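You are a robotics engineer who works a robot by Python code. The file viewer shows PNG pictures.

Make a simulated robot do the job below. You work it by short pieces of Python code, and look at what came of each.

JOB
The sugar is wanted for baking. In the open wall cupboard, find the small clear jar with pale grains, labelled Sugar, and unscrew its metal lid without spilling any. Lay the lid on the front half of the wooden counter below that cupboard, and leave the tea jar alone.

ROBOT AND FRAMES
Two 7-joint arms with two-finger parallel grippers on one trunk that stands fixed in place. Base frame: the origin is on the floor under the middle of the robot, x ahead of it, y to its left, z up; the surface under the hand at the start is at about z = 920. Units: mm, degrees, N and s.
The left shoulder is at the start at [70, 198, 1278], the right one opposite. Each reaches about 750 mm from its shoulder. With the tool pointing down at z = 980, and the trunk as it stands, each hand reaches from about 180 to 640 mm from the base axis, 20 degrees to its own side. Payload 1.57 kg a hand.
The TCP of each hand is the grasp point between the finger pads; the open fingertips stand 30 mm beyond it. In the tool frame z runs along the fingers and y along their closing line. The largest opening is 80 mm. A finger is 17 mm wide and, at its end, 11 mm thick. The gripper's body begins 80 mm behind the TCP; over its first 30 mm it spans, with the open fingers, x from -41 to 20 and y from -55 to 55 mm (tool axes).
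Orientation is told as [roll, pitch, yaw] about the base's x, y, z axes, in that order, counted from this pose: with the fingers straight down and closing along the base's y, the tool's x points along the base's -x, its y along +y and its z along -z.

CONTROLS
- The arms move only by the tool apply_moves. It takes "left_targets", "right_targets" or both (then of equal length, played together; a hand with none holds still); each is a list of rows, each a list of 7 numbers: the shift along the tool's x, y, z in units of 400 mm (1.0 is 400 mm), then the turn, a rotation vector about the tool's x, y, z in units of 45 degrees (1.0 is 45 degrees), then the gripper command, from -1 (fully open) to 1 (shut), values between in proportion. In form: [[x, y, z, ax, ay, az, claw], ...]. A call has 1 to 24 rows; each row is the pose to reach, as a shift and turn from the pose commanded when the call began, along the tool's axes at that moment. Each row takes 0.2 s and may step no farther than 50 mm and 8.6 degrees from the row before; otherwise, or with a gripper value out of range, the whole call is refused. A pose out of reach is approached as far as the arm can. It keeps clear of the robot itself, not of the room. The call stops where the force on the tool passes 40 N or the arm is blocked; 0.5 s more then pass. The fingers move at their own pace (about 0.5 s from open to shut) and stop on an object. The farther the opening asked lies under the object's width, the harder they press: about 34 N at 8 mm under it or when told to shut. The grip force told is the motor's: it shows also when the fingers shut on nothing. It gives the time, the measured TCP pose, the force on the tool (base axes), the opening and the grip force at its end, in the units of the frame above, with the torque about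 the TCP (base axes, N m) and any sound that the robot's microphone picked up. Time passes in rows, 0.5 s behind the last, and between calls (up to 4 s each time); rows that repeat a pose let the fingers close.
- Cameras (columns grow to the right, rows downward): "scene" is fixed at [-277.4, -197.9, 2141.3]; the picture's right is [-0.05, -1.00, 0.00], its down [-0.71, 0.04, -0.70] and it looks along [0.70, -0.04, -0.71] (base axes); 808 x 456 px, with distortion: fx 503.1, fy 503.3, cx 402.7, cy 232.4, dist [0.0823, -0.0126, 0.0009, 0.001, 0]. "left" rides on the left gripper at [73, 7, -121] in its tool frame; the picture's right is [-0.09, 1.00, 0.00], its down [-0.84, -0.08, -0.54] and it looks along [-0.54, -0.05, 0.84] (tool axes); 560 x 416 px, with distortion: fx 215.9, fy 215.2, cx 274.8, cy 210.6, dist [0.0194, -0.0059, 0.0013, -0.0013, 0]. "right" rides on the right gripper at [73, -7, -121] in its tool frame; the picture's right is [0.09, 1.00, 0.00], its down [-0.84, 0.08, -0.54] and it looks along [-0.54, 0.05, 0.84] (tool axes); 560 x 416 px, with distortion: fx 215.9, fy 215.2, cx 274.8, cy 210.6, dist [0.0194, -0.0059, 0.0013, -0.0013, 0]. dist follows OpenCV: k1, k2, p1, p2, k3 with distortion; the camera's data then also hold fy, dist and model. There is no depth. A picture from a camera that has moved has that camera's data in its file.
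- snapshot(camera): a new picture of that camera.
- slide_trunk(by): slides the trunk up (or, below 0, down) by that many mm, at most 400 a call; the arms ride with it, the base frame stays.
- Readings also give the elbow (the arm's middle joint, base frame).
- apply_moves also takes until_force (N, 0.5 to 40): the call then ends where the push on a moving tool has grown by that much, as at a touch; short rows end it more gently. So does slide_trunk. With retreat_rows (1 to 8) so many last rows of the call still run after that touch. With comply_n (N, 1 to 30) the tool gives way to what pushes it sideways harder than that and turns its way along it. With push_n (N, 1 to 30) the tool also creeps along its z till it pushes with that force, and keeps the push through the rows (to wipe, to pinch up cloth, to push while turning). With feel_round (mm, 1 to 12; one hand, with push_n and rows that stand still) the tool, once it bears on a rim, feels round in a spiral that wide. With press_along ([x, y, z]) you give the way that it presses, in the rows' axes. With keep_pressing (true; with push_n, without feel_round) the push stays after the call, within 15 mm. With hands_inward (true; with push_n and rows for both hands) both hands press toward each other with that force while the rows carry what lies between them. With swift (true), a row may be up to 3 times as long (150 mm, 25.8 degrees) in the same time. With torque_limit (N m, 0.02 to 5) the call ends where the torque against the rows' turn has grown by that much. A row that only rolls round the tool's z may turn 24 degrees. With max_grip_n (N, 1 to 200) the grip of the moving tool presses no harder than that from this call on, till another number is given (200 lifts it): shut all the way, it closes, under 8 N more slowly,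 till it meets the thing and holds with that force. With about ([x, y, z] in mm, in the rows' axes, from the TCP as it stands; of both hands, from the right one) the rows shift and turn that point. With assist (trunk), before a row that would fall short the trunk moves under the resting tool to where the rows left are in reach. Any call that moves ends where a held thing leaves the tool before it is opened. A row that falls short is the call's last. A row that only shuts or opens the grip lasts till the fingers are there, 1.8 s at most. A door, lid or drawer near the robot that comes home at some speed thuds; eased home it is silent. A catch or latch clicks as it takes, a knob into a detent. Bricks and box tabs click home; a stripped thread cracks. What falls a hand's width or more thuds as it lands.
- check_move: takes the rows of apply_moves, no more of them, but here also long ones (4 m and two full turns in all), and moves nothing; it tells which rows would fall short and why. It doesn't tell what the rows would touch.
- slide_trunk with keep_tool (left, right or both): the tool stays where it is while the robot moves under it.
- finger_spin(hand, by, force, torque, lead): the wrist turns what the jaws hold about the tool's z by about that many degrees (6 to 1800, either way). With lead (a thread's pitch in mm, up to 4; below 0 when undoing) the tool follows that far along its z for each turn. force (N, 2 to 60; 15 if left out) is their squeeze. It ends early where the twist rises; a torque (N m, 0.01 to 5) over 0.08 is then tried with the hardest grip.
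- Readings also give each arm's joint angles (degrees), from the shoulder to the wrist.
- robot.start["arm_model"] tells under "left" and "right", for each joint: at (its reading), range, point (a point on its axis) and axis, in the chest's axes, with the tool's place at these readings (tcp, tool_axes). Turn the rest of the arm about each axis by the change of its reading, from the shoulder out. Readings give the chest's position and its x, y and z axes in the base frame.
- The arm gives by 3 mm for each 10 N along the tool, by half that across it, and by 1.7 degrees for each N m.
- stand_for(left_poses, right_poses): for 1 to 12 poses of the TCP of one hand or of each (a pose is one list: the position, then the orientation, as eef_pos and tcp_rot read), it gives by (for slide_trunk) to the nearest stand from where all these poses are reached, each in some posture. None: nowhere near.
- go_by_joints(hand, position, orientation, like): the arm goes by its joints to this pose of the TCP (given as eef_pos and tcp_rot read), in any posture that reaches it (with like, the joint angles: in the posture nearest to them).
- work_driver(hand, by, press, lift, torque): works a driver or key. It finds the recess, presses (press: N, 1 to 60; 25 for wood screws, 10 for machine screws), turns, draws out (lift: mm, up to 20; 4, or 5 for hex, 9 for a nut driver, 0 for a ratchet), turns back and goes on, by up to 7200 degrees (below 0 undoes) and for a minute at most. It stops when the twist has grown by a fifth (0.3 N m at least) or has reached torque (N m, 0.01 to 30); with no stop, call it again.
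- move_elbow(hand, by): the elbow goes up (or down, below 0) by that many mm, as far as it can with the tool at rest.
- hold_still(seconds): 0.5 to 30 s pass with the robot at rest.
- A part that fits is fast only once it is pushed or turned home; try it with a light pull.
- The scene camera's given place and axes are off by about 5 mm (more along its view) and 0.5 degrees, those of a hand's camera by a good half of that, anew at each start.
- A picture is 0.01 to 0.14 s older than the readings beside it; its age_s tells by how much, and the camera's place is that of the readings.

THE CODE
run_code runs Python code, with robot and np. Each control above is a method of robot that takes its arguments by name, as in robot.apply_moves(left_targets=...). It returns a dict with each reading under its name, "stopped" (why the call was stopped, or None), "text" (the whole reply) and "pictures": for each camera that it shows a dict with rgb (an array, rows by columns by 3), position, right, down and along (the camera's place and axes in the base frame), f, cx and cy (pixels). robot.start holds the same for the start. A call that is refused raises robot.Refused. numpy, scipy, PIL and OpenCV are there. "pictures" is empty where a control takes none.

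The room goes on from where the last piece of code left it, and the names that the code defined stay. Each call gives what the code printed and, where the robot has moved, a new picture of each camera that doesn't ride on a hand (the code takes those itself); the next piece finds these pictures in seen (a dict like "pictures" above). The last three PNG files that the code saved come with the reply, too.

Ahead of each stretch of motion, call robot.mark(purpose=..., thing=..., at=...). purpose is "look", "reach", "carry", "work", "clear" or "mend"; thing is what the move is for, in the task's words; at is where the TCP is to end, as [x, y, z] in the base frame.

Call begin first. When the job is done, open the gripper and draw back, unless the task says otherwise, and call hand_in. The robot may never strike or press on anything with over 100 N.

Request:
begin()

```text
The code runs in /workdir/runs/start0.
clock: 0.0
left_eef_pos: [385.9, 198.2, 1440.6]
left_tcp_rot: [0.0, 0.0, 0.1]
left_ft_force: [-0.6, -0.5, -0.3]
left_moment: [-0.04, 0.0, 0.05]
left_finger_gap: 79.7
left_gripper_force: 0.1
left_joint angles: [168.2, 22.3, -134.1, 70.0, 153.3, -115.2, 33.1]
left_elbow: [139.2, 273.4, 1507.4]
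right_eef_pos: [177.1, -519.2, 1334.8]
right_tcp_rot: [0.0, 0.0, -0.1]
right_ft_force: [-0.2, 0.3, 0.5]
right_moment: [0.0, -0.02, 0.01]
right_finger_gap: 80.2
right_gripper_force: 0.1
right_joint angles: [125.3, 8.6, 53.8, 97.0, 49.1, 109.9, 55.4]
right_elbow: [261.0, -256.6, 1435.0]
trunk travel left (down, up): [-852.0, 88.0]
chest position: [0.3, 0.1, 1277.2]
chest axes: [[1.0, 0.0, -0.0018], [0.0, 1.0, 0.0007], [0.0018, -0.0007, 1.0]]
at 0 s; pictures: scene
```

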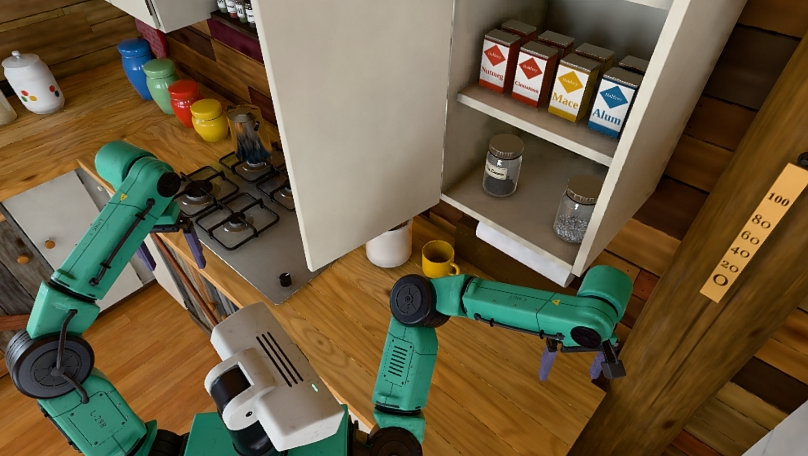

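```python
import json, cv2
from PIL import Image
print({k:v for k,v in robot.start.items() if k not in('pictures','text')})
P={}
for c in ['scene','left','right']:
    r=robot.snapshot(camera=c)
    P[c]=r['pictures'][c]
    print(c,{k:v for k,v in P[c].items() if k!='rgb'})
def save(img,name,box=None,s=1):
    if box: img=img[box[1]:box[3],box[0]:box[2]]
    im=Image.fromarray(np.ascontiguousarray(img))
    im=im.resize((int(im.width*s),int(im.height*s)),Image.BICUBIC); im.save(name)
save(P['scene']['rgb'],'a.png',(420,100,640,300),5)
save(P['left']['rgb'],'b.png',None,2)
save(P['right']['rgb'],'c.png',None,2)
```

```text
{'stopped': None, 'clock': 0.0, 'left_eef_pos': [385.9, 198.2, 1440.6], 'left_tcp_rot': [0.0, 0.0, 0.1], 'left_ft_force': [-0.6, -0.5, -0.3], 'left_moment': [-0.04, 0.0, 0.05], 'left_finger_gap': 79.7, 'left_gripper_force': 0.1, 'left_joint angles': [168.2, 22.3, -134.1, 70.0, 153.3, -115.2, 33.1], 'left_elbow': [139.2, 273.4, 1507.4], 'right_eef_pos': [177.1, -519.2, 1334.8], 'right_tcp_rot': [0.0, 0.0, -0.1], 'right_ft_force': [-0.2, 0.3, 0.5], 'right_moment': [0.0, -0.02, 0.01], 'right_finger_gap': 80.2, 'right_gripper_force': 0.1, 'right_joint angles': [125.3, 8.6, 53.8, 97.0, 49.1, 109.9, 55.4], 'right_elbow': [261.0, -256.6, 1435.0], 'trunk travel left (down, up)': [-852.0, 88.0], 'chest position': [0.3, 0.1, 1277.2], 'chest axes': [[1.0, 0.0, -0.0018], [0.0, 1.0, 0.0007], [0.0018, -0.0007, 1.0]], 'arm_model': {'left': {'at': [168.17, 22.34, -134.15, 69.98, 153.29, -115.17, 33.09], 'range': [[-66.0, 170.0], [-23.0, 147.0], [-147.0, 147.0], [2.0, 144.0], [-164.0, 164.0], [-115.0, 115.0], [-172.0, 172.0]], 'point': [[67.8, 134.4, 0.3], [67.8, 199.3, 0.3], [81.8, 227.8, 68.1], [135.2, 275.9, 230.0], [202.2, 247.2, 291.5], [380.4, 199.7, 374.6], [380.5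, 199.7, 319.6]], 'axis': [[0.0, -1.0, 0.0007], [-0.9791, 0.0001, 0.2033], [-0.188, -0.3808, -0.9053], [0.6487, 0.644, -0.4056], [-0.7572, 0.4931, -0.4283], [-0.5454, -0.8382, -0.0006], [-0.0031, 0.0013, 1.0]], 'slides': [False, False, False, False, False, False, False], 'tcp': [381.0, 199.5, 164.6], 'tool_axes': [[-1.0, -0.0006, -0.0031], [-0.0006, 1.0, -0.0013], [0.0031, -0.0013, -1.0]]}, 'right': {'at': [125.31, 8.59, 53.81, 96.98, 49.09, 109.88, 55.38], 'range': [[-66.0, 170.0], [-23.0, 147.0], [-147.0, 147.0], [2.0, 144.0], [-164.0, 164.0], [-115.0, 115.0], [-172.0, 172.0]], 'point': [[67.8, -132.6, 0.5], [67.8, -197.5, 0.6], [128.2, -208.6, 43.5], [256.9, -256.9, 155.2], [228.8, -334.3, 203.3], [172.3, -516.9, 269.3], [172.5, -517.0, 214.3]], 'axis': [[0.0, -1.0, 0.0007], [0.5794, -0.0006, -0.8151], [0.8059, -0.149, 0.573], [0.3957, -0.5843, -0.7085], [-0.5351, -0.7737, 0.3393], [0.8232, -0.5677, 0.0036], [0.0034, -0.0015, -1.0]], 'slides': [False, False, False, False, False, False, False], 'tcp': [173.0, -517.2, 59.3], 'tool_axes': [[-1.0, -0.0005, -0.0034], [-0.0005, 1.0, -0.0015], [0.0034, -0.0015, -1.0]]}}}
scene {'position': array([-277.4, -197.9, 2141.3]), 'right': array([-0.0498, -0.9988,  0.    ]), 'down': array([-0.7112,  0.0355, -0.7021]), 'along': array([ 0.7012, -0.035 , -0.7121]), 'f': 503.1, 'cx': 402.7, 'cy': 232.4, 'fy': 503.3, 'dist': array([ 0.0823, -0.0126,  0.0009,  0.001 ,  0.    ]), 'model': 'radial', 'age_s': 0.022}
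left {'position': array([ 312.7,  204.8, 1561.9]), 'right': array([ 0.0913,  0.9958, -0.0021]), 'down': array([ 0.8367, -0.0756,  0.5424]), 'along': array([ 0.5401, -0.0513, -0.8401]), 'f': 215.9, 'cx': 274.8, 'cy': 210.6, 'fy': 215.2, 'dist': array([ 0.0194, -0.0059,  0.0013, -0.0013,  0.    ]), 'model': 'radial', 'age_s': 0.025}
right {'position': array([ 104.5, -526. , 1457.3]), 'right': array([-0.0928,  0.9957,  0.0012]), 'down': array([0.8373, 0.0774, 0.5412]), 'along': array([ 0.5388,  0.0511, -0.8408]), 'f': 215.9, 'cx': 274.8, 'cy': 210.6, 'fy': 215.2, 'dist': array([ 0.0194, -0.0059,  0.0013, -0.0013,  0.    ]), 'model': 'radial', 'age_s': 0.044}
at 0 s; pictures: a.png, b.png, c.png
```

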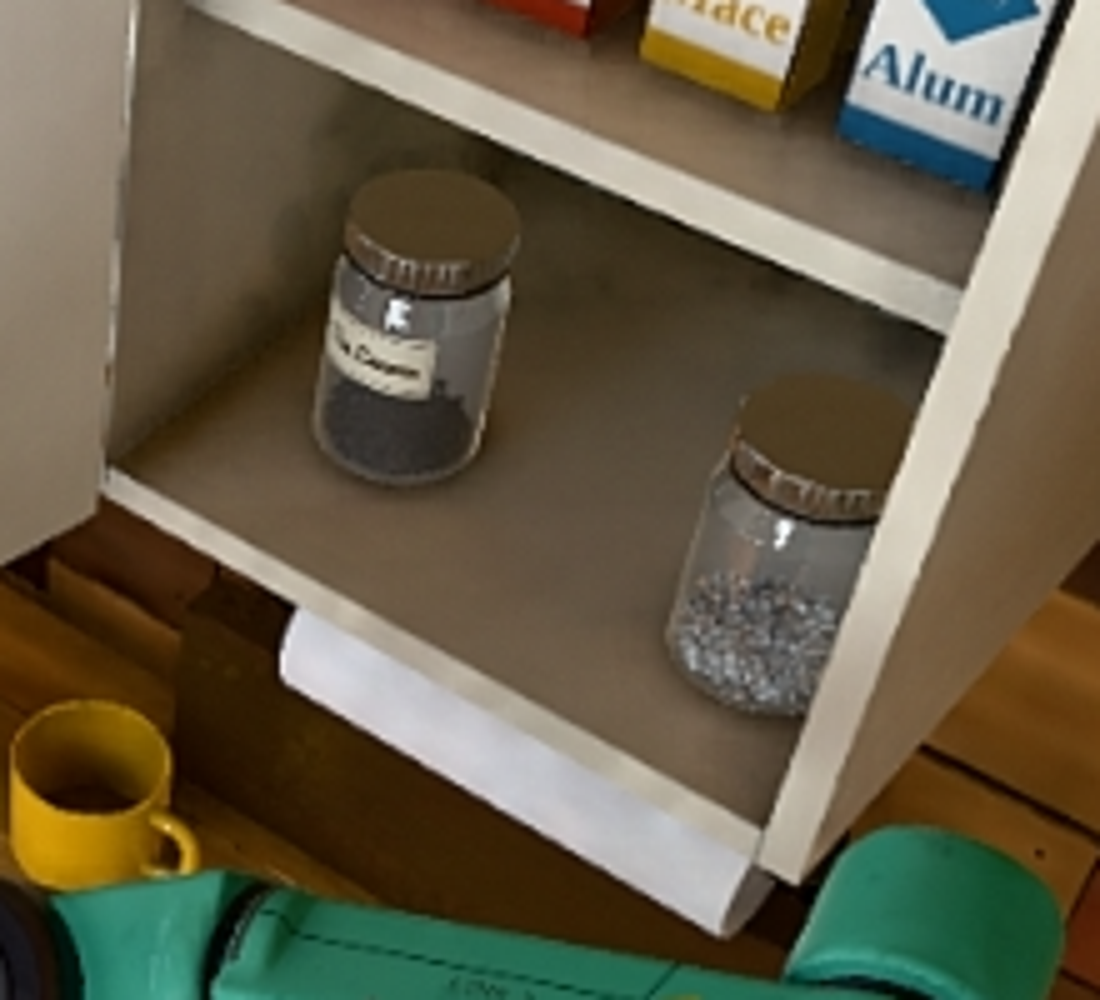

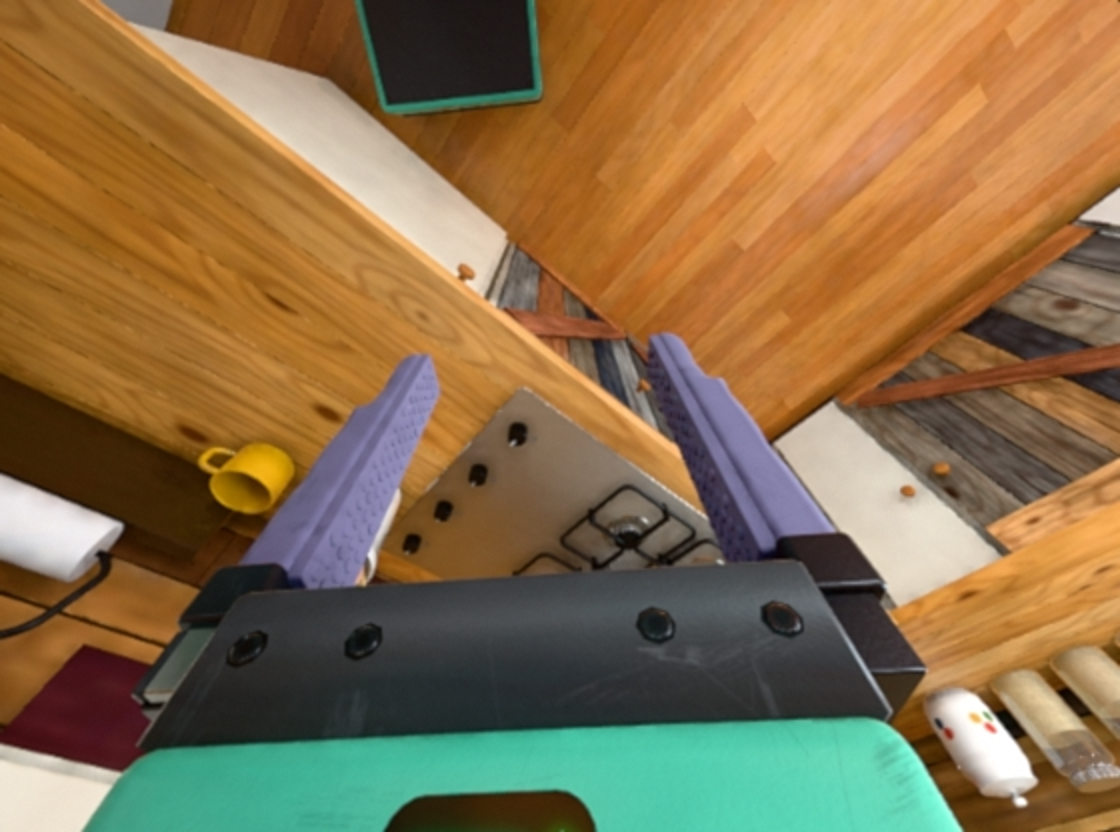

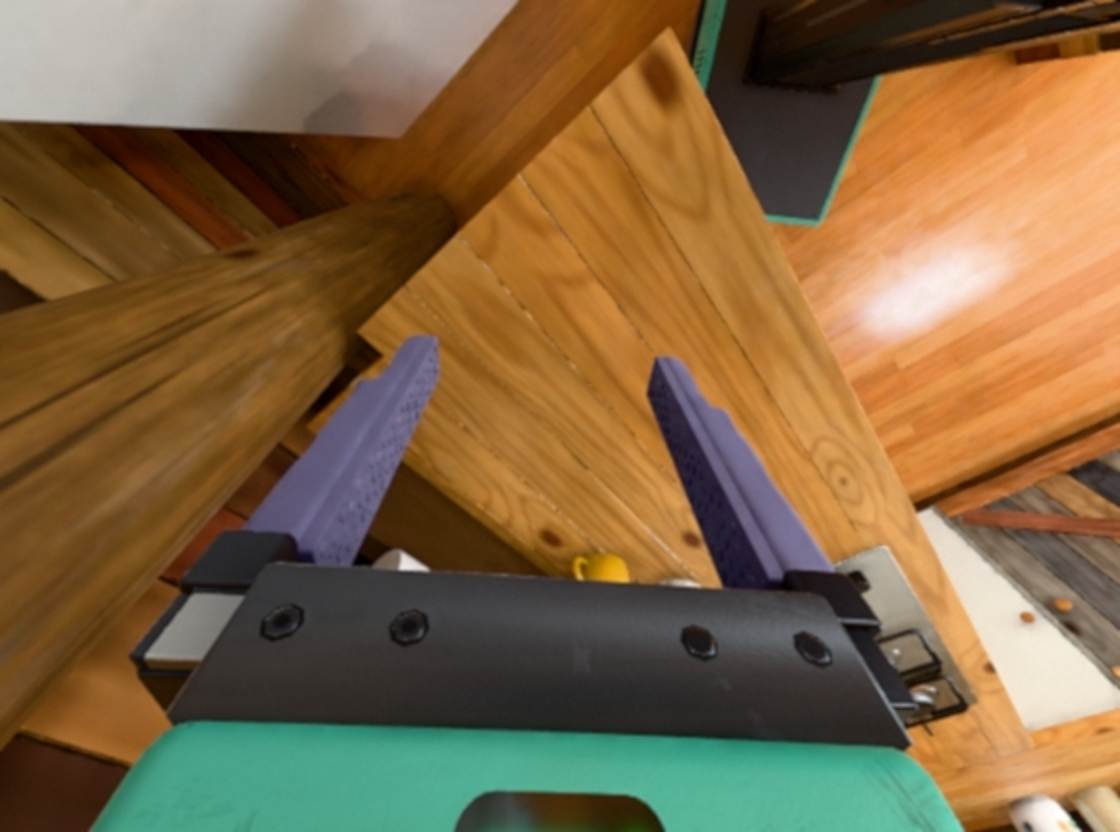

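```python
from scipy.spatial.transform import Rotation as Rot, Slerp
np.set_printoptions(precision=1,suppress=True)
def K(p): return np.array([[p['f'],0,p['cx']],[0,p.get('fy',p['f']),p['cy']],[0,0,1.]])
def ray(p,u,v):
    x,y=cv2.undistortPoints(np.array([[[u,v]]],float),K(p),np.array(p['dist'],float))[0,0]
    d=x*np.array(p['right'])+y*np.array(p['down'])+np.array(p['along'])
    return np.array(p['position'],float),d/np.linalg.norm(d)
def onz(p,u,v,z):
    o,d=ray(p,u,v); return o+d*(z-o[2])/d[2]
def onplane(p,u,v,q,n):
    o,d=ray(p,u,v); return o+d*np.dot(q-o,n)/np.dot(d,n)
def proj(p,X):
    X=np.atleast_2d(np.array(X,float))-p['position']
    C=np.stack([X@p['right'],X@p['down'],X@p['along']],1)
    return cv2.projectPoints(C,np.zeros(3),np.zeros(3),K(p),np.array(p['dist'],float))[0][:,0]
def tri(*obs):
    A=np.zeros((3,3));b=np.zeros(3);rs=[]
    for p,u,v in obs:
        o,d=ray(p,u,v);M=np.eye(3)-np.outer(d,d);A+=M;b+=M@o;rs.append((o,M))
    X=np.linalg.solve(A,b)
    return X,[round(float(np.linalg.norm(M@(X-o))),1) for o,M in rs]
S,L,R=P['scene'],P['left'],P['right']
print('hob corner',tri((S,277,305),(L,262.5,194),(R,443.5,272.5)))
print('counter edge R',[onz(R,u/2,v/2,920) for u,v in [(670,28),(770,220),(915,510),(360,328),(315,420)]])
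print('counter edge L',[onz(L,u/2,v/2,920) for u,v in [(130,25),(490,300),(680,450)]])
print('counter S',[onz(S,u,v,920) for u,v in [(605,392),(568,455),(240,305),(440,280)]])
save(S['rgb'],'a.png',(230,0,808,330),2.5)
save(L['rgb'],'b.png',(0,180,200,416),5)
save(S['rgb'],'c.png',(380,200,700,456),4)
```

```text
hob corner (array([650. , 130.8, 921.3]), [7.3, 3.9, 3.5])
counter edge R [array([   5.4, -422.2,  920. ]), array([ 154.6, -269.6,  920. ]), array([569.3, 138.5, 920. ]), array([ 328. , -750.5,  920. ]), array([ 478.1, -835.8,  920. ])]
counter edge L [array([ 164.6, -245.2,  920. ]), array([501.7,  96.7, 920. ]), array([810.1, 399.6, 920. ])]
counter S [array([ 327.9, -745.6,  920. ]), array([ 177.7, -606.7,  920. ]), array([648.1, 238.3, 920. ]), array([ 711.6, -363.5,  920. ])]
at 0 s; pictures: a.png, b.png, c.png
```

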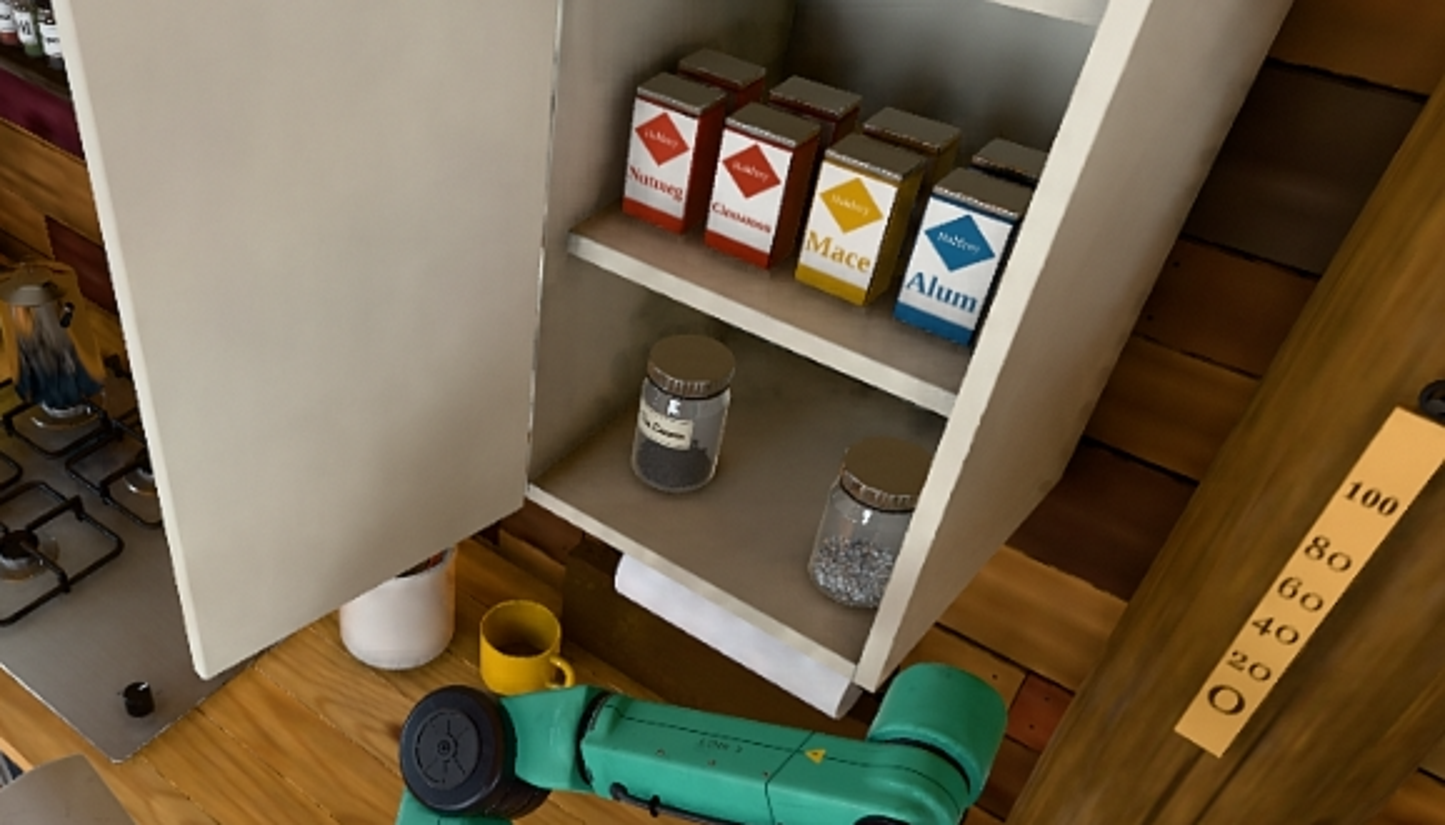

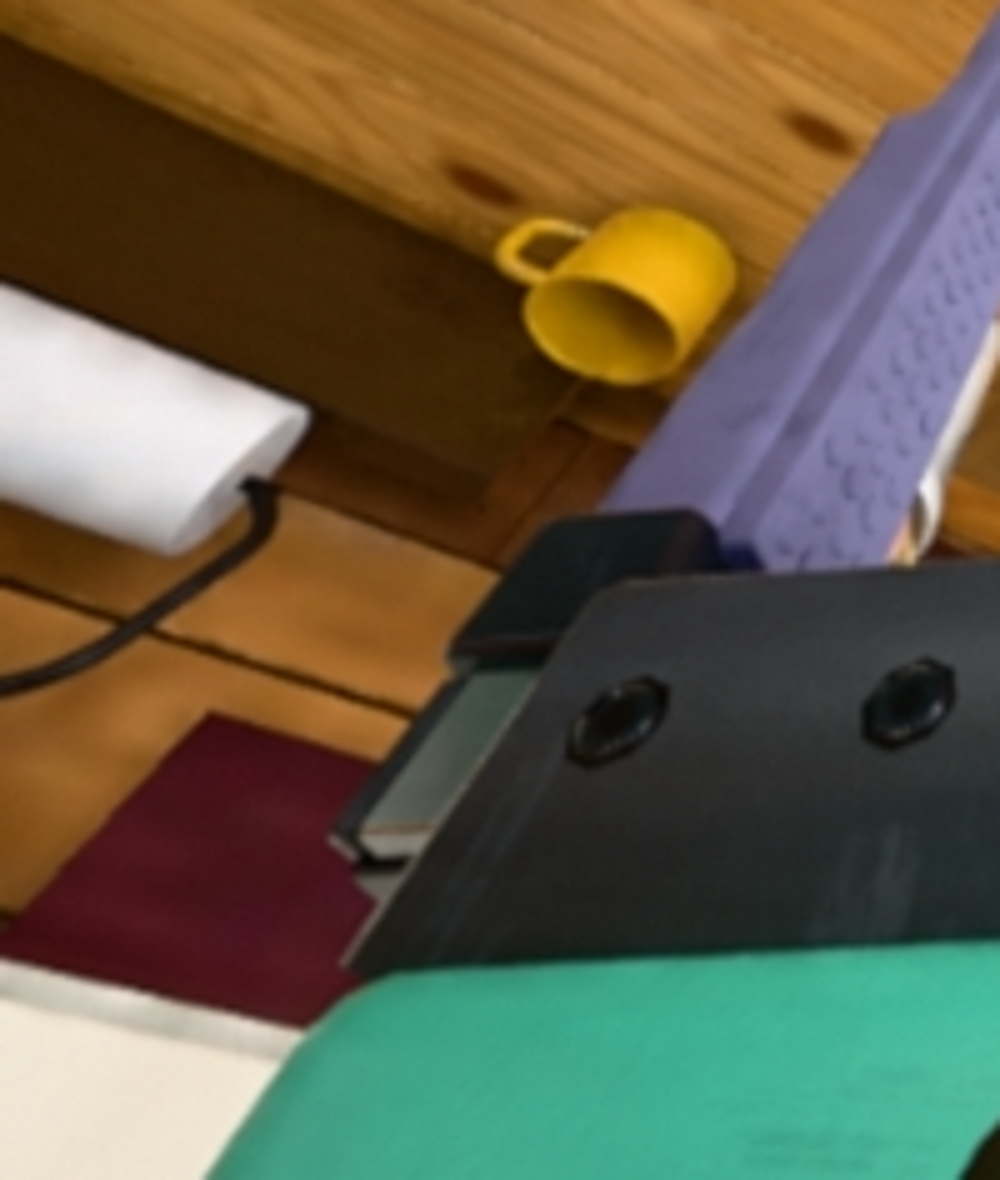

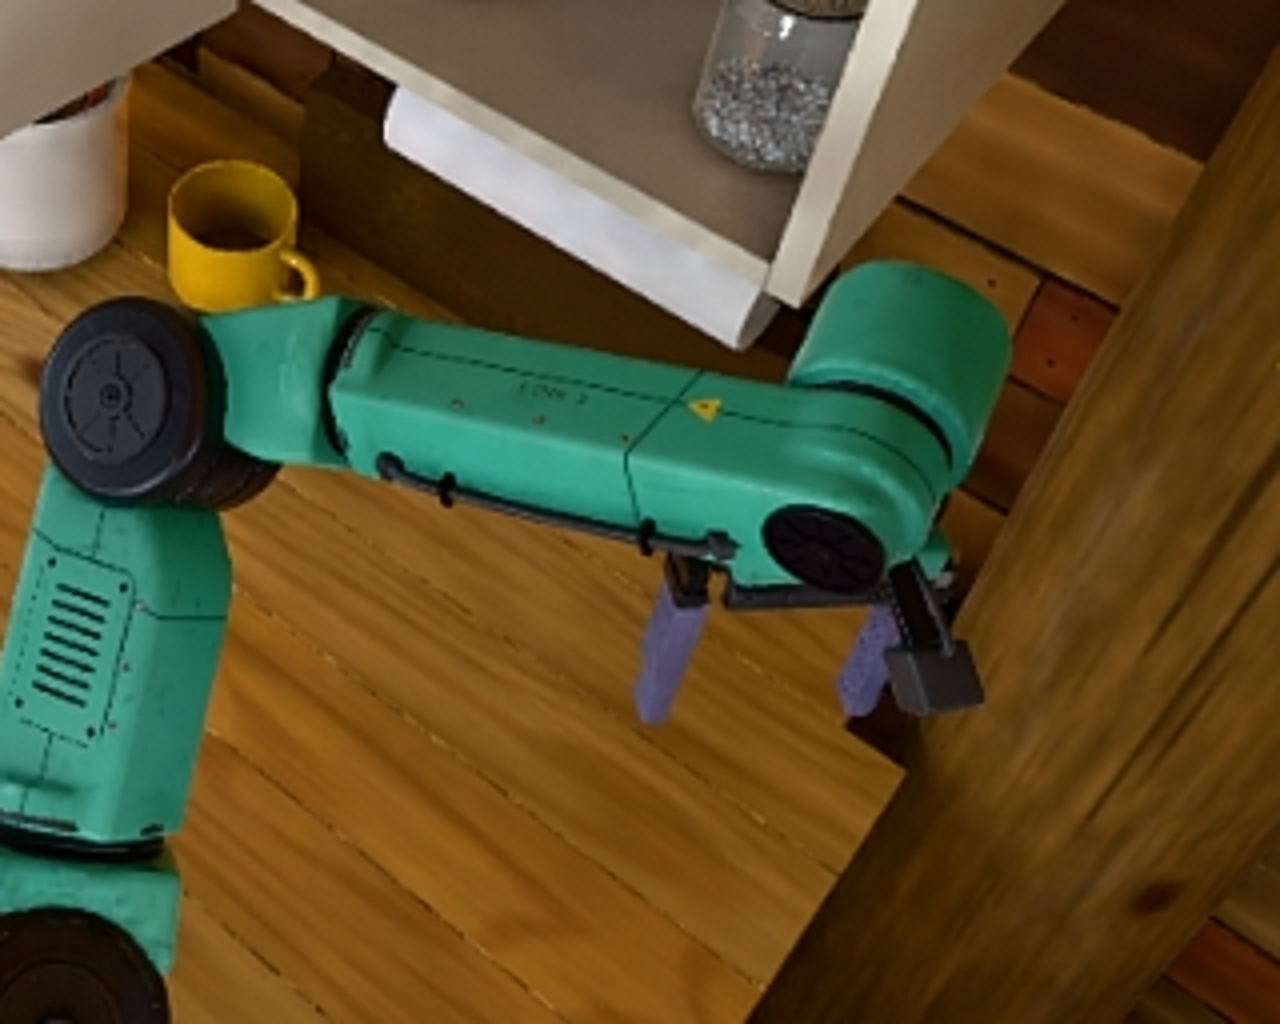

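```python
A_=np.array([1,1,0])/2**.5; N_=np.array([1,-1,0])/2**.5; Z_=np.array([0,0,1.])
def an(X): return np.array([X@A_,X@N_,X[2]])
def W(a,n,z): return a*A_+n*N_+z*Z_
for nw in (920,950,980):
    X=onplane(S,654,192,N_*nw,N_); z=X[2]
    print(nw,an(X))
    for nm,u,v,dz in [('FR bottom',579,277,0),('FL shelf top',441,194,18),('FR shelf top',572,266,18),('door tip',311,271,0),('door hinge',439,203,0),('sugar base',573,229,18),('tea base',500,185,18)]:
        X=onz(S,u,v,z+dz);print('  ',nm,X,an(X))
print('wall/counter',an(onz(S,420,215,920)),an(onz(S,452,240,920)),an(onz(L,112,262,920)))
print('box',an(onz(S,455,255,920)),an(onz(L,0,187,920)),an(onz(L,100,235,920)))
print('mug',an(tri((S,438,251),(L,120,246))[0]))
for u,v in [(0,372),(60,386),(0,380),(55,393)]:
    print([an(onz(L,u,v,z)) for z in (1350,1400,1450)])
```

```text
920 [-176.1  920.  1421.4]
   FR bottom [ 301.1 -549.6 1421.4] [-175.7  601.6 1421.4]
   FL shelf top [ 523.6 -319.  1439.4] [ 144.7  595.8 1439.4]
   FR shelf top [ 312.7 -535.9 1439.4] [-157.8  600.1 1439.4]
   door tip [ 339.2  -57.6 1421.4] [ 199.1  280.5 1421.4]
   door hinge [ 515.4 -314.9 1421.4] [ 141.8  587.1 1421.4]
   sugar base [ 406.6 -565.  1439.4] [-112.   687.  1439.4]
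   tea base [ 546.3 -448.5 1439.4] [  69.2  703.4 1439.4]
950 [-171.2  950.  1399.3]
   FR bottom [ 318.9 -560.4 1399.3] [-170.7  621.8 1399.3]
   FL shelf top [ 548.9 -322.8 1417.3] [ 159.8  616.4 1417.3]
   FR shelf top [ 331.3 -546.6 1417.3] [-152.2  620.8 1417.3]
   door tip [ 358.1  -53.3 1399.3] [ 215.6  290.9 1399.3]
   door hinge [ 539.8 -318.5 1399.3] [ 156.5  606.9 1399.3]
   sugar base [ 428.2 -576.6 1417.3] [-104.9  710.4 1417.3]
   tea base [ 572.2 -456.4 1417.3] [  81.9  727.3 1417.3]
980 [-166.3  980.  1377.2]
   FR bottom [ 336.7 -571.2 1377.2] [-165.8  642.  1377.2]
   FL shelf top [ 574.1 -326.7 1395.2] [ 175.   636.9 1395.2]
   FR shelf top [ 349.9 -557.3 1395.2] [-146.6  641.5 1395.2]
   door tip [ 377.1  -49.  1377.2] [ 232.   301.2 1377.2]
   door hinge [ 564.1 -322.1 1377.2] [ 171.2  626.7 1377.2]
   sugar base [ 449.7 -588.1 1395.2] [ -97.9  733.9 1395.2]
   tea base [ 598.2 -464.3 1395.2] [  94.7  751.2 1395.2]
wall/counter [484.4 941.5 920. ] [325.2 921.1 920. ] [ 275.8 1020.6  920. ]
box [276.  874.3 920. ] [-115.1  895.8  920. ] [193.9 901.9 920. ]
mug [ 282.3  788.  1010.2]
[array([ 261.3,  888.7, 1350. ]), array([ 286.,  697., 1400.]), array([ 310.7,  505.3, 1450. ])]
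[array([ 379.8,  887.6, 1350. ]), array([ 376.5,  696.2, 1400. ]), array([ 373.2,  504.7, 1450. ])]
[array([ 266.2,  939. , 1350. ]), array([ 289.7,  735.4, 1400. ]), array([ 313.3,  531.9, 1450. ])]
[array([ 380.3,  942.5, 1350. ]), array([ 376.9,  738.1, 1400. ]), array([ 373.5,  533.7, 1450. ])]
at 0 s; pictures: none, as the robot has not moved
```

```python
def overlay(p,curves,name,box=None,s=4):
    img=p['rgb']; box=box or (0,0,img.shape[1],img.shape[0])
    im=cv2.resize(np.ascontiguousarray(img[box[1]:box[3],box[0]:box[2]]),None,fx=s,fy=s,interpolation=cv2.INTER_CUBIC)
    for c in curves:
        q=((proj(p,c)-box[:2]+.5)*s-.5)
        cv2.polylines(im,[np.round(q*16).astype(np.int32)],False,(0,255,0),1,cv2.LINE_AA,4)
    Image.fromarray(im).save(name)
def circ(c,r,dz=0):
    t=np.linspace(0,2*np.pi,60); return np.array(c)+np.stack([r*np.cos(t),r*np.sin(t),0*t+dz],1)
# average several still pictures
S['rgb']=np.mean([robot.snapshot(camera='scene')['pictures']['scene']['rgb'] for i in range(4)],0).astype(np.uint8)
c5=lambda x,y:(420+(x+.5)/5-.5,100+(y+.5)/5-.5)
zs=1418
for nm,b,t in [('tea',(398,422),(434,217)),('sugar',(760,648),(828,432))]:
    print(nm,an(onz(S,*c5(*b),zs)),[an(onz(S,*c5(*t),zs+h)) for h in (100,110,120)])
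print('upper shelf',[an(onplane(S,u,v,N_*n,N_)) for n in (620,640) for u,v in [(458,94),(457,100),(611,157),(609,166)]])
tea=onz(S,*c5(434,217),zs+110)-Z_*110; sug=onz(S,*c5(828,432),zs+110)-Z_*110
cur=[]
for c in (tea,sug): cur+=[circ(c,35,3),circ(c,35,85),circ(c,32,110),circ(c,32,96)]
overlay(S,cur,'a.png',(470,120,620,260),7)
save(S['rgb'],'b.png',(470,120,620,260),7)
```

```text
tea [  84.8  728.2 1418. ] [array([  91.7,  740. , 1518. ]), array([  84.8,  727.3, 1528. ]), array([  78. ,  714.5, 1538. ])]
sugar [-103.4  707.4 1418. ] [array([ -96.7,  722.2, 1518. ]), array([-100.5,  709.7, 1528. ]), array([-104.4,  697.2, 1538. ])]
upper shelf [array([ 141. ,  620. , 1664.6]), array([ 142. ,  620. , 1652.1]), array([-150.4,  620. , 1669.5]), array([-152.3,  620. , 1653.4]), array([ 155.1,  640. , 1650.5]), array([ 156.2,  640. , 1637.7]), array([-144.9,  640. , 1655.5]), array([-146.9,  640. , 1638.9])]
at 0 s; pictures: a.png, b.png
```

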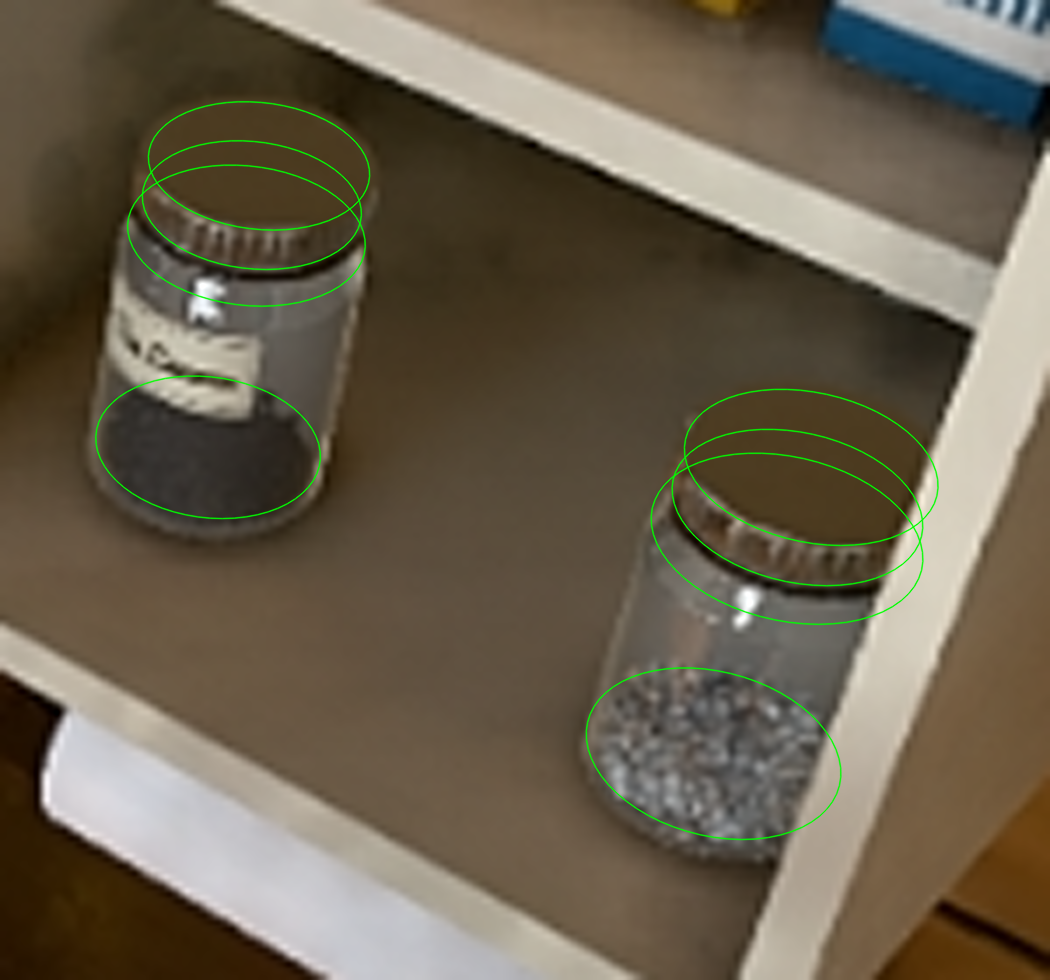

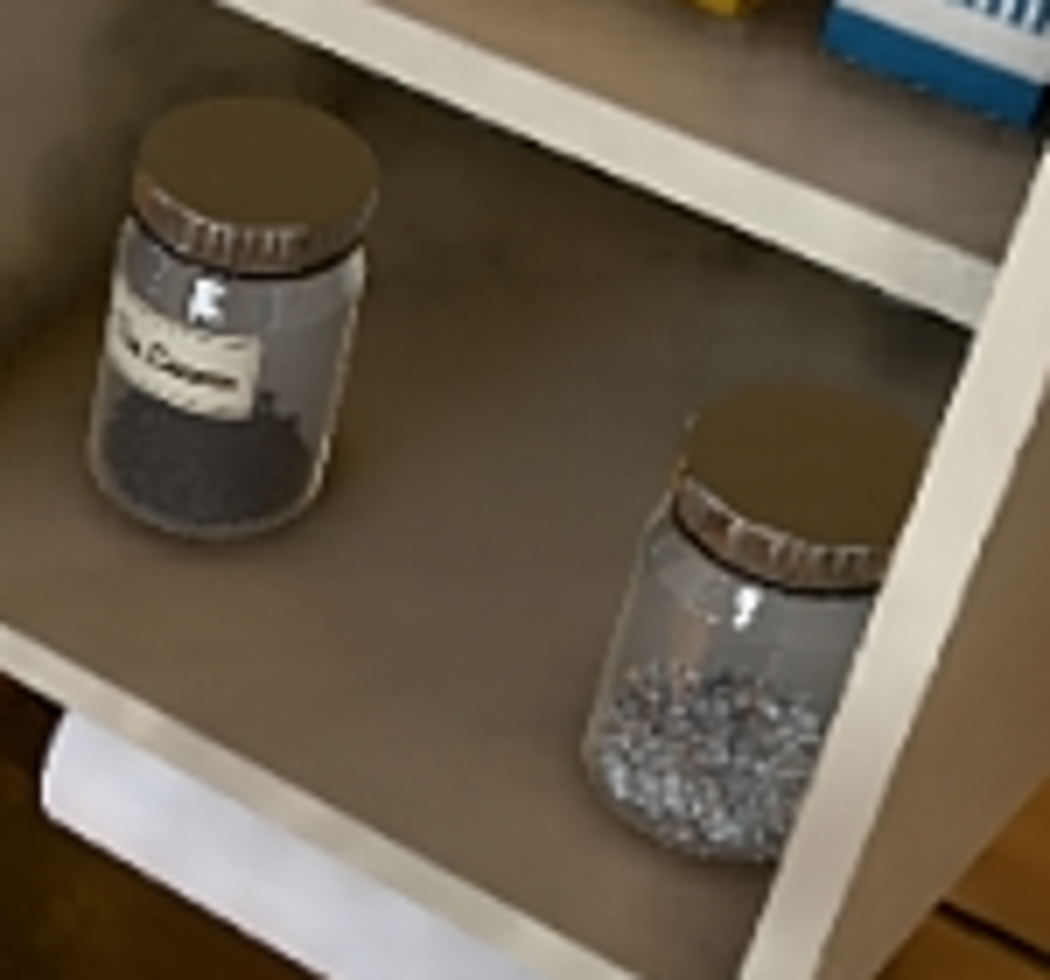

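```python
from scipy.optimize import least_squares
AM=robot.start['arm_model']
R0=np.diag([-1.,1,-1])
def rot_of(rpy): return Rot.from_euler('xyz',rpy,degrees=True).as_matrix()@R0
def rpy_of(M): return Rot.from_matrix(M@R0.T).as_euler('xyz',degrees=True)
def rod(a,t):
    a=np.array(a);a=a/np.linalg.norm(a);Kx=np.array([[0,-a[2],a[1]],[a[2],0,-a[0]],[-a[1],a[0],0]])
    return np.eye(3)+np.sin(t)*Kx+(1-np.cos(t))*Kx@Kx
def fk(h,q,cz=1277.2):
    m=AM[h];Rm=np.eye(3);t=np.zeros(3);pts=[]
    for i in range(7):
        p=np.array(m['point'][i]);pts.append(Rm@p+t)
        Ri=rod(m['axis'][i],np.radians(q[i]-m['at'][i]))
        t=t+Rm@(p-Ri@p);Rm=Rm@Ri
    off=np.array([4,-1,cz-1])
    return Rm@np.array(m['tcp'])+t+off,Rm@np.array(m['tool_axes']).T,np.array(pts)+off
def ik(h,p,M,q0,cz=1277.2,w=0.02,mg=3):
    rg=np.array(AM[h]['range'])+[mg,-mg];q0=np.clip(q0,rg[:,0]+.1,rg[:,1]-.1)
    def f(q):
        P_,M_,_=fk(h,q,cz);return np.r_[P_-p,Rot.from_matrix(M_@M.T).as_rotvec()*200,w*(q-q0)]
    s=least_squares(f,q0,bounds=(rg[:,0],rg[:,1]),max_nfev=60);return s.x,np.linalg.norm(s.fun[:6])
def allik(h,p,M,cz=1277.2,n=20):
    rg=np.array(AM[h]['range']);rs=np.random.RandomState(0);out=[]
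    for i in range(n):
        q,e=ik(h,p,M,rs.uniform(rg[:,0],rg[:,1]),cz)
        if e<1.5: out.append(q)
    return out
def side(yaw,pitch=0,up=True):
    y,p=np.radians([yaw,pitch]);z=np.array([np.cos(y)*np.cos(p),np.sin(y)*np.cos(p),-np.sin(p)])
    x=Z_-z*z[2];x/=np.linalg.norm(x)
    if not up:x=-x
    return np.stack([x,np.cross(z,x),z],1)
G=W(-101,709,1470)
for cz in (1277,1360):
  for up in (True,False):
    for back in (0,170):
        M=side(-55,0,up);sol=allik('right',G-M[:,2]*back,M,cz,14)
        print(cz,up,back,len(sol))
        for q in sol[:6]: print('   ',q,fk('right',q,cz)[2][3])
```

```text
1277 True 0 11
    [  36.9  109.    -1.9   99.5 -141.6   68.8   55.7] [  45.6 -434.9 1357.9]
    [ 71.7   9.   25.6  99.6 -38.  -69.1 169. ] [ 312.3 -249.6 1223.9]
    [  50.7   48.2    6.   105.2  -10.1  -82.4 -155.4] [ 216.6 -386.9 1194.3]
    [  21.2   83.1   11.7  110.1   12.6  -79.5 -123.9] [ 106.2 -447.2 1263.7]
    [ 154.5  -19.5  124.9  103.2 -161.    11.5 -166.9] [ 190.7 -136.4 1489.2]
    [  50.1   49.5    5.7  105.4   -9.3  -82.5 -154.3] [ 212.7 -390.2 1195.4]
1277 True 170 3
    [  50.1  133.9   -1.3  127.8 -117.8   82.5   70.8] [ -43.  -378.9 1408.7]
    [  65.2    9.     3.7  130.   -46.4 -101.2  169. ] [ 307.4 -239.6 1198.9]
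    [  28.4   85.5   38.4  132.8 -149.1  112.    39. ] [  92.2 -448.9 1284.9]
1277 False 0 12
    [ 62.5  24.2  16.2 101.6 -27.1 -76.4   2.7] [ 283.6 -308.  1196.8]
    [ 23.1 144.  -29.8 114.4  34.5 -49.2 108.5] [  17.6 -356.5 1464.4]
    [  32.8  117.2   -3.9   98.7 -136.9   64.6 -118.3] [  34.2 -421.6 1386.1]
    [ 46.9  56.3   3.8 106.4  -4.6 -82.9  31.9] [ 191.1 -407.4 1203.4]
    [ 99.4 -16.8  55.1  96.6 -58.1 -46.9 -37.2] [ 311.7 -148.2 1332.6]
    [  22.1  141.2  -13.3   96.8 -123.8   49.5 -101.2] [  24.8 -359.9 1463.4]
1277 False 170 8
    [  65.4    8.4    4.   129.9  -46.8 -100.8  -11.4] [ 308.  -236.9 1199.4]
    [  49.6  136.5   -1.8  127.7 -116.4   80.5 -108. ] [ -47.9 -370.9 1414.8]
    [  60.5   29.4   -1.8  132.8  -30.9 -112.     5.2] [ 275.5 -320.5 1193.9]
    [ 74.4 -20.   15.4 127.6 -63.8 -80.1 -28. ] [ 307.7 -120.  1239.2]
    [  48.1  144.    -3.5  127.3 -112.7   74.6 -104.8] [ -59.5 -346.6 1431.4]
    [ 66.    6.2   4.7 129.7 -48.3 -99.4 -13. ] [ 309.9 -227.6 1201.2]
1360 True 0 11
    [  48.9  112.7  -26.9  111.1 -149.2   66.3   72.1] [  24.3 -433.8 1434.1]
    [ 66.8  -7.8  40.4 109.5 -39.6 -55.7 156.5] [ 310.1 -182.6 1280.9]
    [  34.9   31.4   19.6  113.1  -20.8  -73.1 -160.7] [ 212.7 -336.8 1203.9]
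    [  -2.7   68.    27.9  117.3   -1.4  -75.9 -122.4] [  92.8 -435.1 1277.3]
    [  40.5   23.3   22.   112.3  -24.9  -70.7 -169. ] [ 238.  -307.  1205.2]
    [  23.9   46.4   17.7  114.8  -12.9  -75.8 -145.5] [ 163.6 -385.4 1218.7]
1360 True 170 0
1360 False 0 10
    [ 45.7  15.9  24.8 111.6 -28.6 -68.1   3.4] [ 259.3 -278.5 1212.4]
    [ 83.2 104.3 -73.7 119.6   9.1 -71.1  81.8] [  37.3 -447.2 1371.7]
    [  75.4  104.6  -46.1  112.1 -153.9   70.  -117.7] [  34.7 -445.3 1389.3]
    [ 32.7  34.6  18.9 113.5 -19.1 -73.8  22.4] [ 202.6 -347.8 1205.3]
    [ 86.1 -20.   56.9 108.7 -44.2 -45.4 -43.2] [ 315.  -134.9 1358.4]
    [ 45.4  16.3  24.7 111.6 -28.4 -68.2   3.7] [ 258.4 -279.7 1212. ]
1360 False 170 0
at 0 s; pictures: none, as the robot has not moved
```

```python
st=robot.start
CMD={h:(np.array(st[h+'_eef_pos']),rot_of(st[h+'_tcp_rot'])) for h in('left','right')}
def rows_for(h,poses,g):
    p0,M0=CMD[h]; g=np.broadcast_to(g,len(poses))
    return [list(map(float,np.r_[M0.T@(p-p0)/400,Rot.from_matrix(M0.T@M).as_rotvec(degrees=True)/45,gi])) for (p,M),gi in zip(poses,g)]
Mg=side(-55,10)
pre=G-Mg[:,2]*150
def interp(a,b,n):
    sl=Slerp([0,1],Rot.from_matrix([a[1],b[1]]))
    return [(a[0]+(b[0]-a[0])*t,sl(t).as_matrix()) for t in np.linspace(0,1,n+1)[1:]]
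ps=interp(CMD['right'],(pre,Mg),20)+[(G,Mg)]
r=robot.check_move(right_targets=rows_for('right',ps,-1));print({k:v for k,v in r.items() if k!='pictures'})
for cz in (1277,1200):
  for J in [(400,-150),(340,-190)]:
    for yaw in (0,30,60):
        sol=allik('right',np.array([*J,980.]),side(yaw,10),cz,10)
        print(cz,J,yaw,len(sol))
        for q in sol[:4]: print('   ',q,fk('right',q,cz)[2][3])
```

```text
{'stopped': None, 'text': 'every row is in reach', 'every row is in reach': ''}
1277 (400, -150) 0 7
    [-39.   20.5 -17.2 115.5 -99.5 -25.2 -70. ] [ -56.4 -278.4 1075.5]
    [ 37.9  61.7 -95.4 136.8 132.6  81.6 102.8] [ 157.8 -405.3 1162.3]
    [ 10.   61.5 -67.2 137.4 127.9  71.7  95.8] [ 107.3 -405.9 1138.9]
    [  6.2  58.4 -74.7 116.3 -68.2 -68.4 -63.2] [  95.9 -397.4 1124.7]
1277 (400, -150) 30 8
    [  -8.6   74.3  -45.4  112.3 -106.6  -31.1  -21.5] [  78.4 -433.8 1188.2]
    [  52.4   76.8 -113.6  111.8  -93.2  -44.5  -25.3] [ 130.  -435.9 1218. ]
    [ 23.1  80.4 -79.2 135.6 109.7  39.3 121.8] [ 103.7 -440.3 1215.6]
    [ -41.4   32.3  -12.7  122.9   -8.     6.1 -157.6] [ -49.2 -326.9 1097.4]
1277 (400, -150) 60 9
    [ -23.9   39.9   -5.9   97.6  -49.    49.2 -109.7] [  19.  -356.7 1088.4]
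    [   5.4   77.3  -60.6  112.1   22.9   33.4 -161. ] [  93.  -436.9 1199.6]
    [  92.3   -6.7  144.    96.8  -54.4 -112.    17.8] [ 322.6 -185.7 1264.6]
    [  24.7   79.6  -81.4  113.7   31.4   34.4 -167.2] [ 105.9 -439.3 1212.8]
1277 (340, -190) 0 6
    [ -54.2   37.5  -12.5  121.7 -104.6  -36.   -52.4] [ -75.7 -346.  1136.2]
    [ 10.   71.5 -90.2 121.8 -74.4 -77.4 -51.9] [  90.3 -426.7 1172.7]
    [ -60.2  -20.    -5.1  125.2  -44.9   16.9 -153.3] [-117.1 -110.8 1135.6]
    [-29.1  64.8 -47.  121.4 -83.2 -63.9 -55.1] [  27.9 -415.9 1158.1]
1277 (340, -190) 30 6
    [ -17.5   88.5  -49.7  116.  -107.6  -48.1  -17.1] [  80.7 -447.7 1244.6]
    [  53.8   88.5 -122.   115.9 -106.   -49.7  -17.7] [  87.6 -447.6 1247. ]
    [  9.9  91.5 -81.1 139.7  90.1  48.9 134.3] [  79.7 -449.  1256.7]
    [ -14.6   88.5  -52.7  116.  -107.5  -48.2  -17.1] [  81.  -447.7 1244.8]
1277 (340, -190) 60 6
    [ -39.8   34.5    9.7  101.8  -51.2   59.8 -112.6] [ -36.9 -344.1 1102.8]
    [-60.8 112.7 -14.9 122.1  58.8  58.2 169. ] [ 163.4 -431.7 1297.3]
    [ -47.9   57.6   -1.3  107.6  -19.4   45.5 -134.1] [  -9.3 -409.1 1165.7]
    [  -4.1   89.6  -43.5  107.5 -160.2  -45.6   34.6] [  90.6 -448.2 1254.6]
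1200 (400, -150) 0 7
    [ -49.6  -14.2   -1.6  134.3 -126.8    9.6  -64.8] [ -94.3 -136.7 1021.2]
    [  7.2  65.4 -71.4 133.4 -59.9 -71.2 -74.3] [  96.8 -414.6 1073.6]
    [ 21.7  67.4 -86.4 133.7 -57.5 -75.5 -70.9] [ 118.8 -418.5 1087.4]
    [-25.2  49.  -37.8 132.6 -67.6 -54.  -86.3] [  16.6 -375.9 1030.2]
1200 (400, -150) 30 6
    [-51.1  76.9   5.  127.5 -97.7 -21.8 -27.5] [  47.2 -442.4 1144. ]
    [  63.9   90.4 -115.1  127.4  -89.1  -33.5  -29.1] [  87.7 -448.5 1178.9]
    [ -46.6   39.2   -6.3  138.5   -9.2   -4.3 -149.7] [ -51.  -354.  1044.8]
    [ -6.6  90.5 -44.7 127.4 -88.7 -34.1 -29.1] [  89.5 -448.5 1180.3]
1200 (400, -150) 60 7
    [-28.3  44.5   4.  110.9 -53.1  47.2 -94.5] [  12.8 -375.1 1030.6]
    [  73.3   91.7 -122.2  127.1   29.2   29.7 -158.7] [  83.2 -448.9 1180.9]
    [  40.2   91.6  -89.2  127.4   31.2   29.9 -160.1] [  85.6 -449.  1184.1]
    [   4.    92.4  -53.4  127.8   33.8   30.4 -162.1] [  89.3 -449.1 1189. ]
1200 (340, -190) 0 5
    [-28.6  79.7 -47.7 139.6 -73.3 -72.1 -61.3] [  57.2 -440.6 1133.5]
    [ 18.5  83.  -95.9 139.8 -70.3 -78.3 -58.7] [  87.7 -443.1 1143.8]
    [-63.   42.5  -7.9 139.  -89.2 -38.1 -69. ] [ -81.9 -364.5 1090. ]
    [-25.8  80.2 -50.6 139.6 -73.1 -72.7 -61.1] [  60.  -441.  1134.4]
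1200 (340, -190) 30 5
    [-59.3  12.8  17.4 132.9 -65.4  33.2 -99.6] [-122.2 -262.  1052.8]
    [  90.5  121.  -134.6  136.7 -140.7  -18.8   13.8] [ -39.5 -422.9 1179. ]
    [ -8.8 108.  -56.5 131.7 -97.4 -52.6 -17.5] [  95.4 -443.2 1251.9]
    [  21.9  105.2  -82.9  132.  -103.6  -44.3  -15.1] [  60.5 -446.8 1237. ]
1200 (340, -190) 60 10
    [-43.   32.4  21.9 115.2 -57.1  62.2 -96.2] [ -49.2 -341.1 1031.6]
    [  91.8  110.5 -144.   126.3    1.4   39.4 -142.3] [   0.7 -438.3 1174.8]
    [-38.6 132.6 -35.3 136.7  67.6  68.4 169. ] [ 187.6 -393.2 1308.5]
    [-28.9   5.6  36.9 137.3 100.5 -86.6 115.7] [ -27.5 -239.5  972.3]
at 0 s; pictures: scene
```

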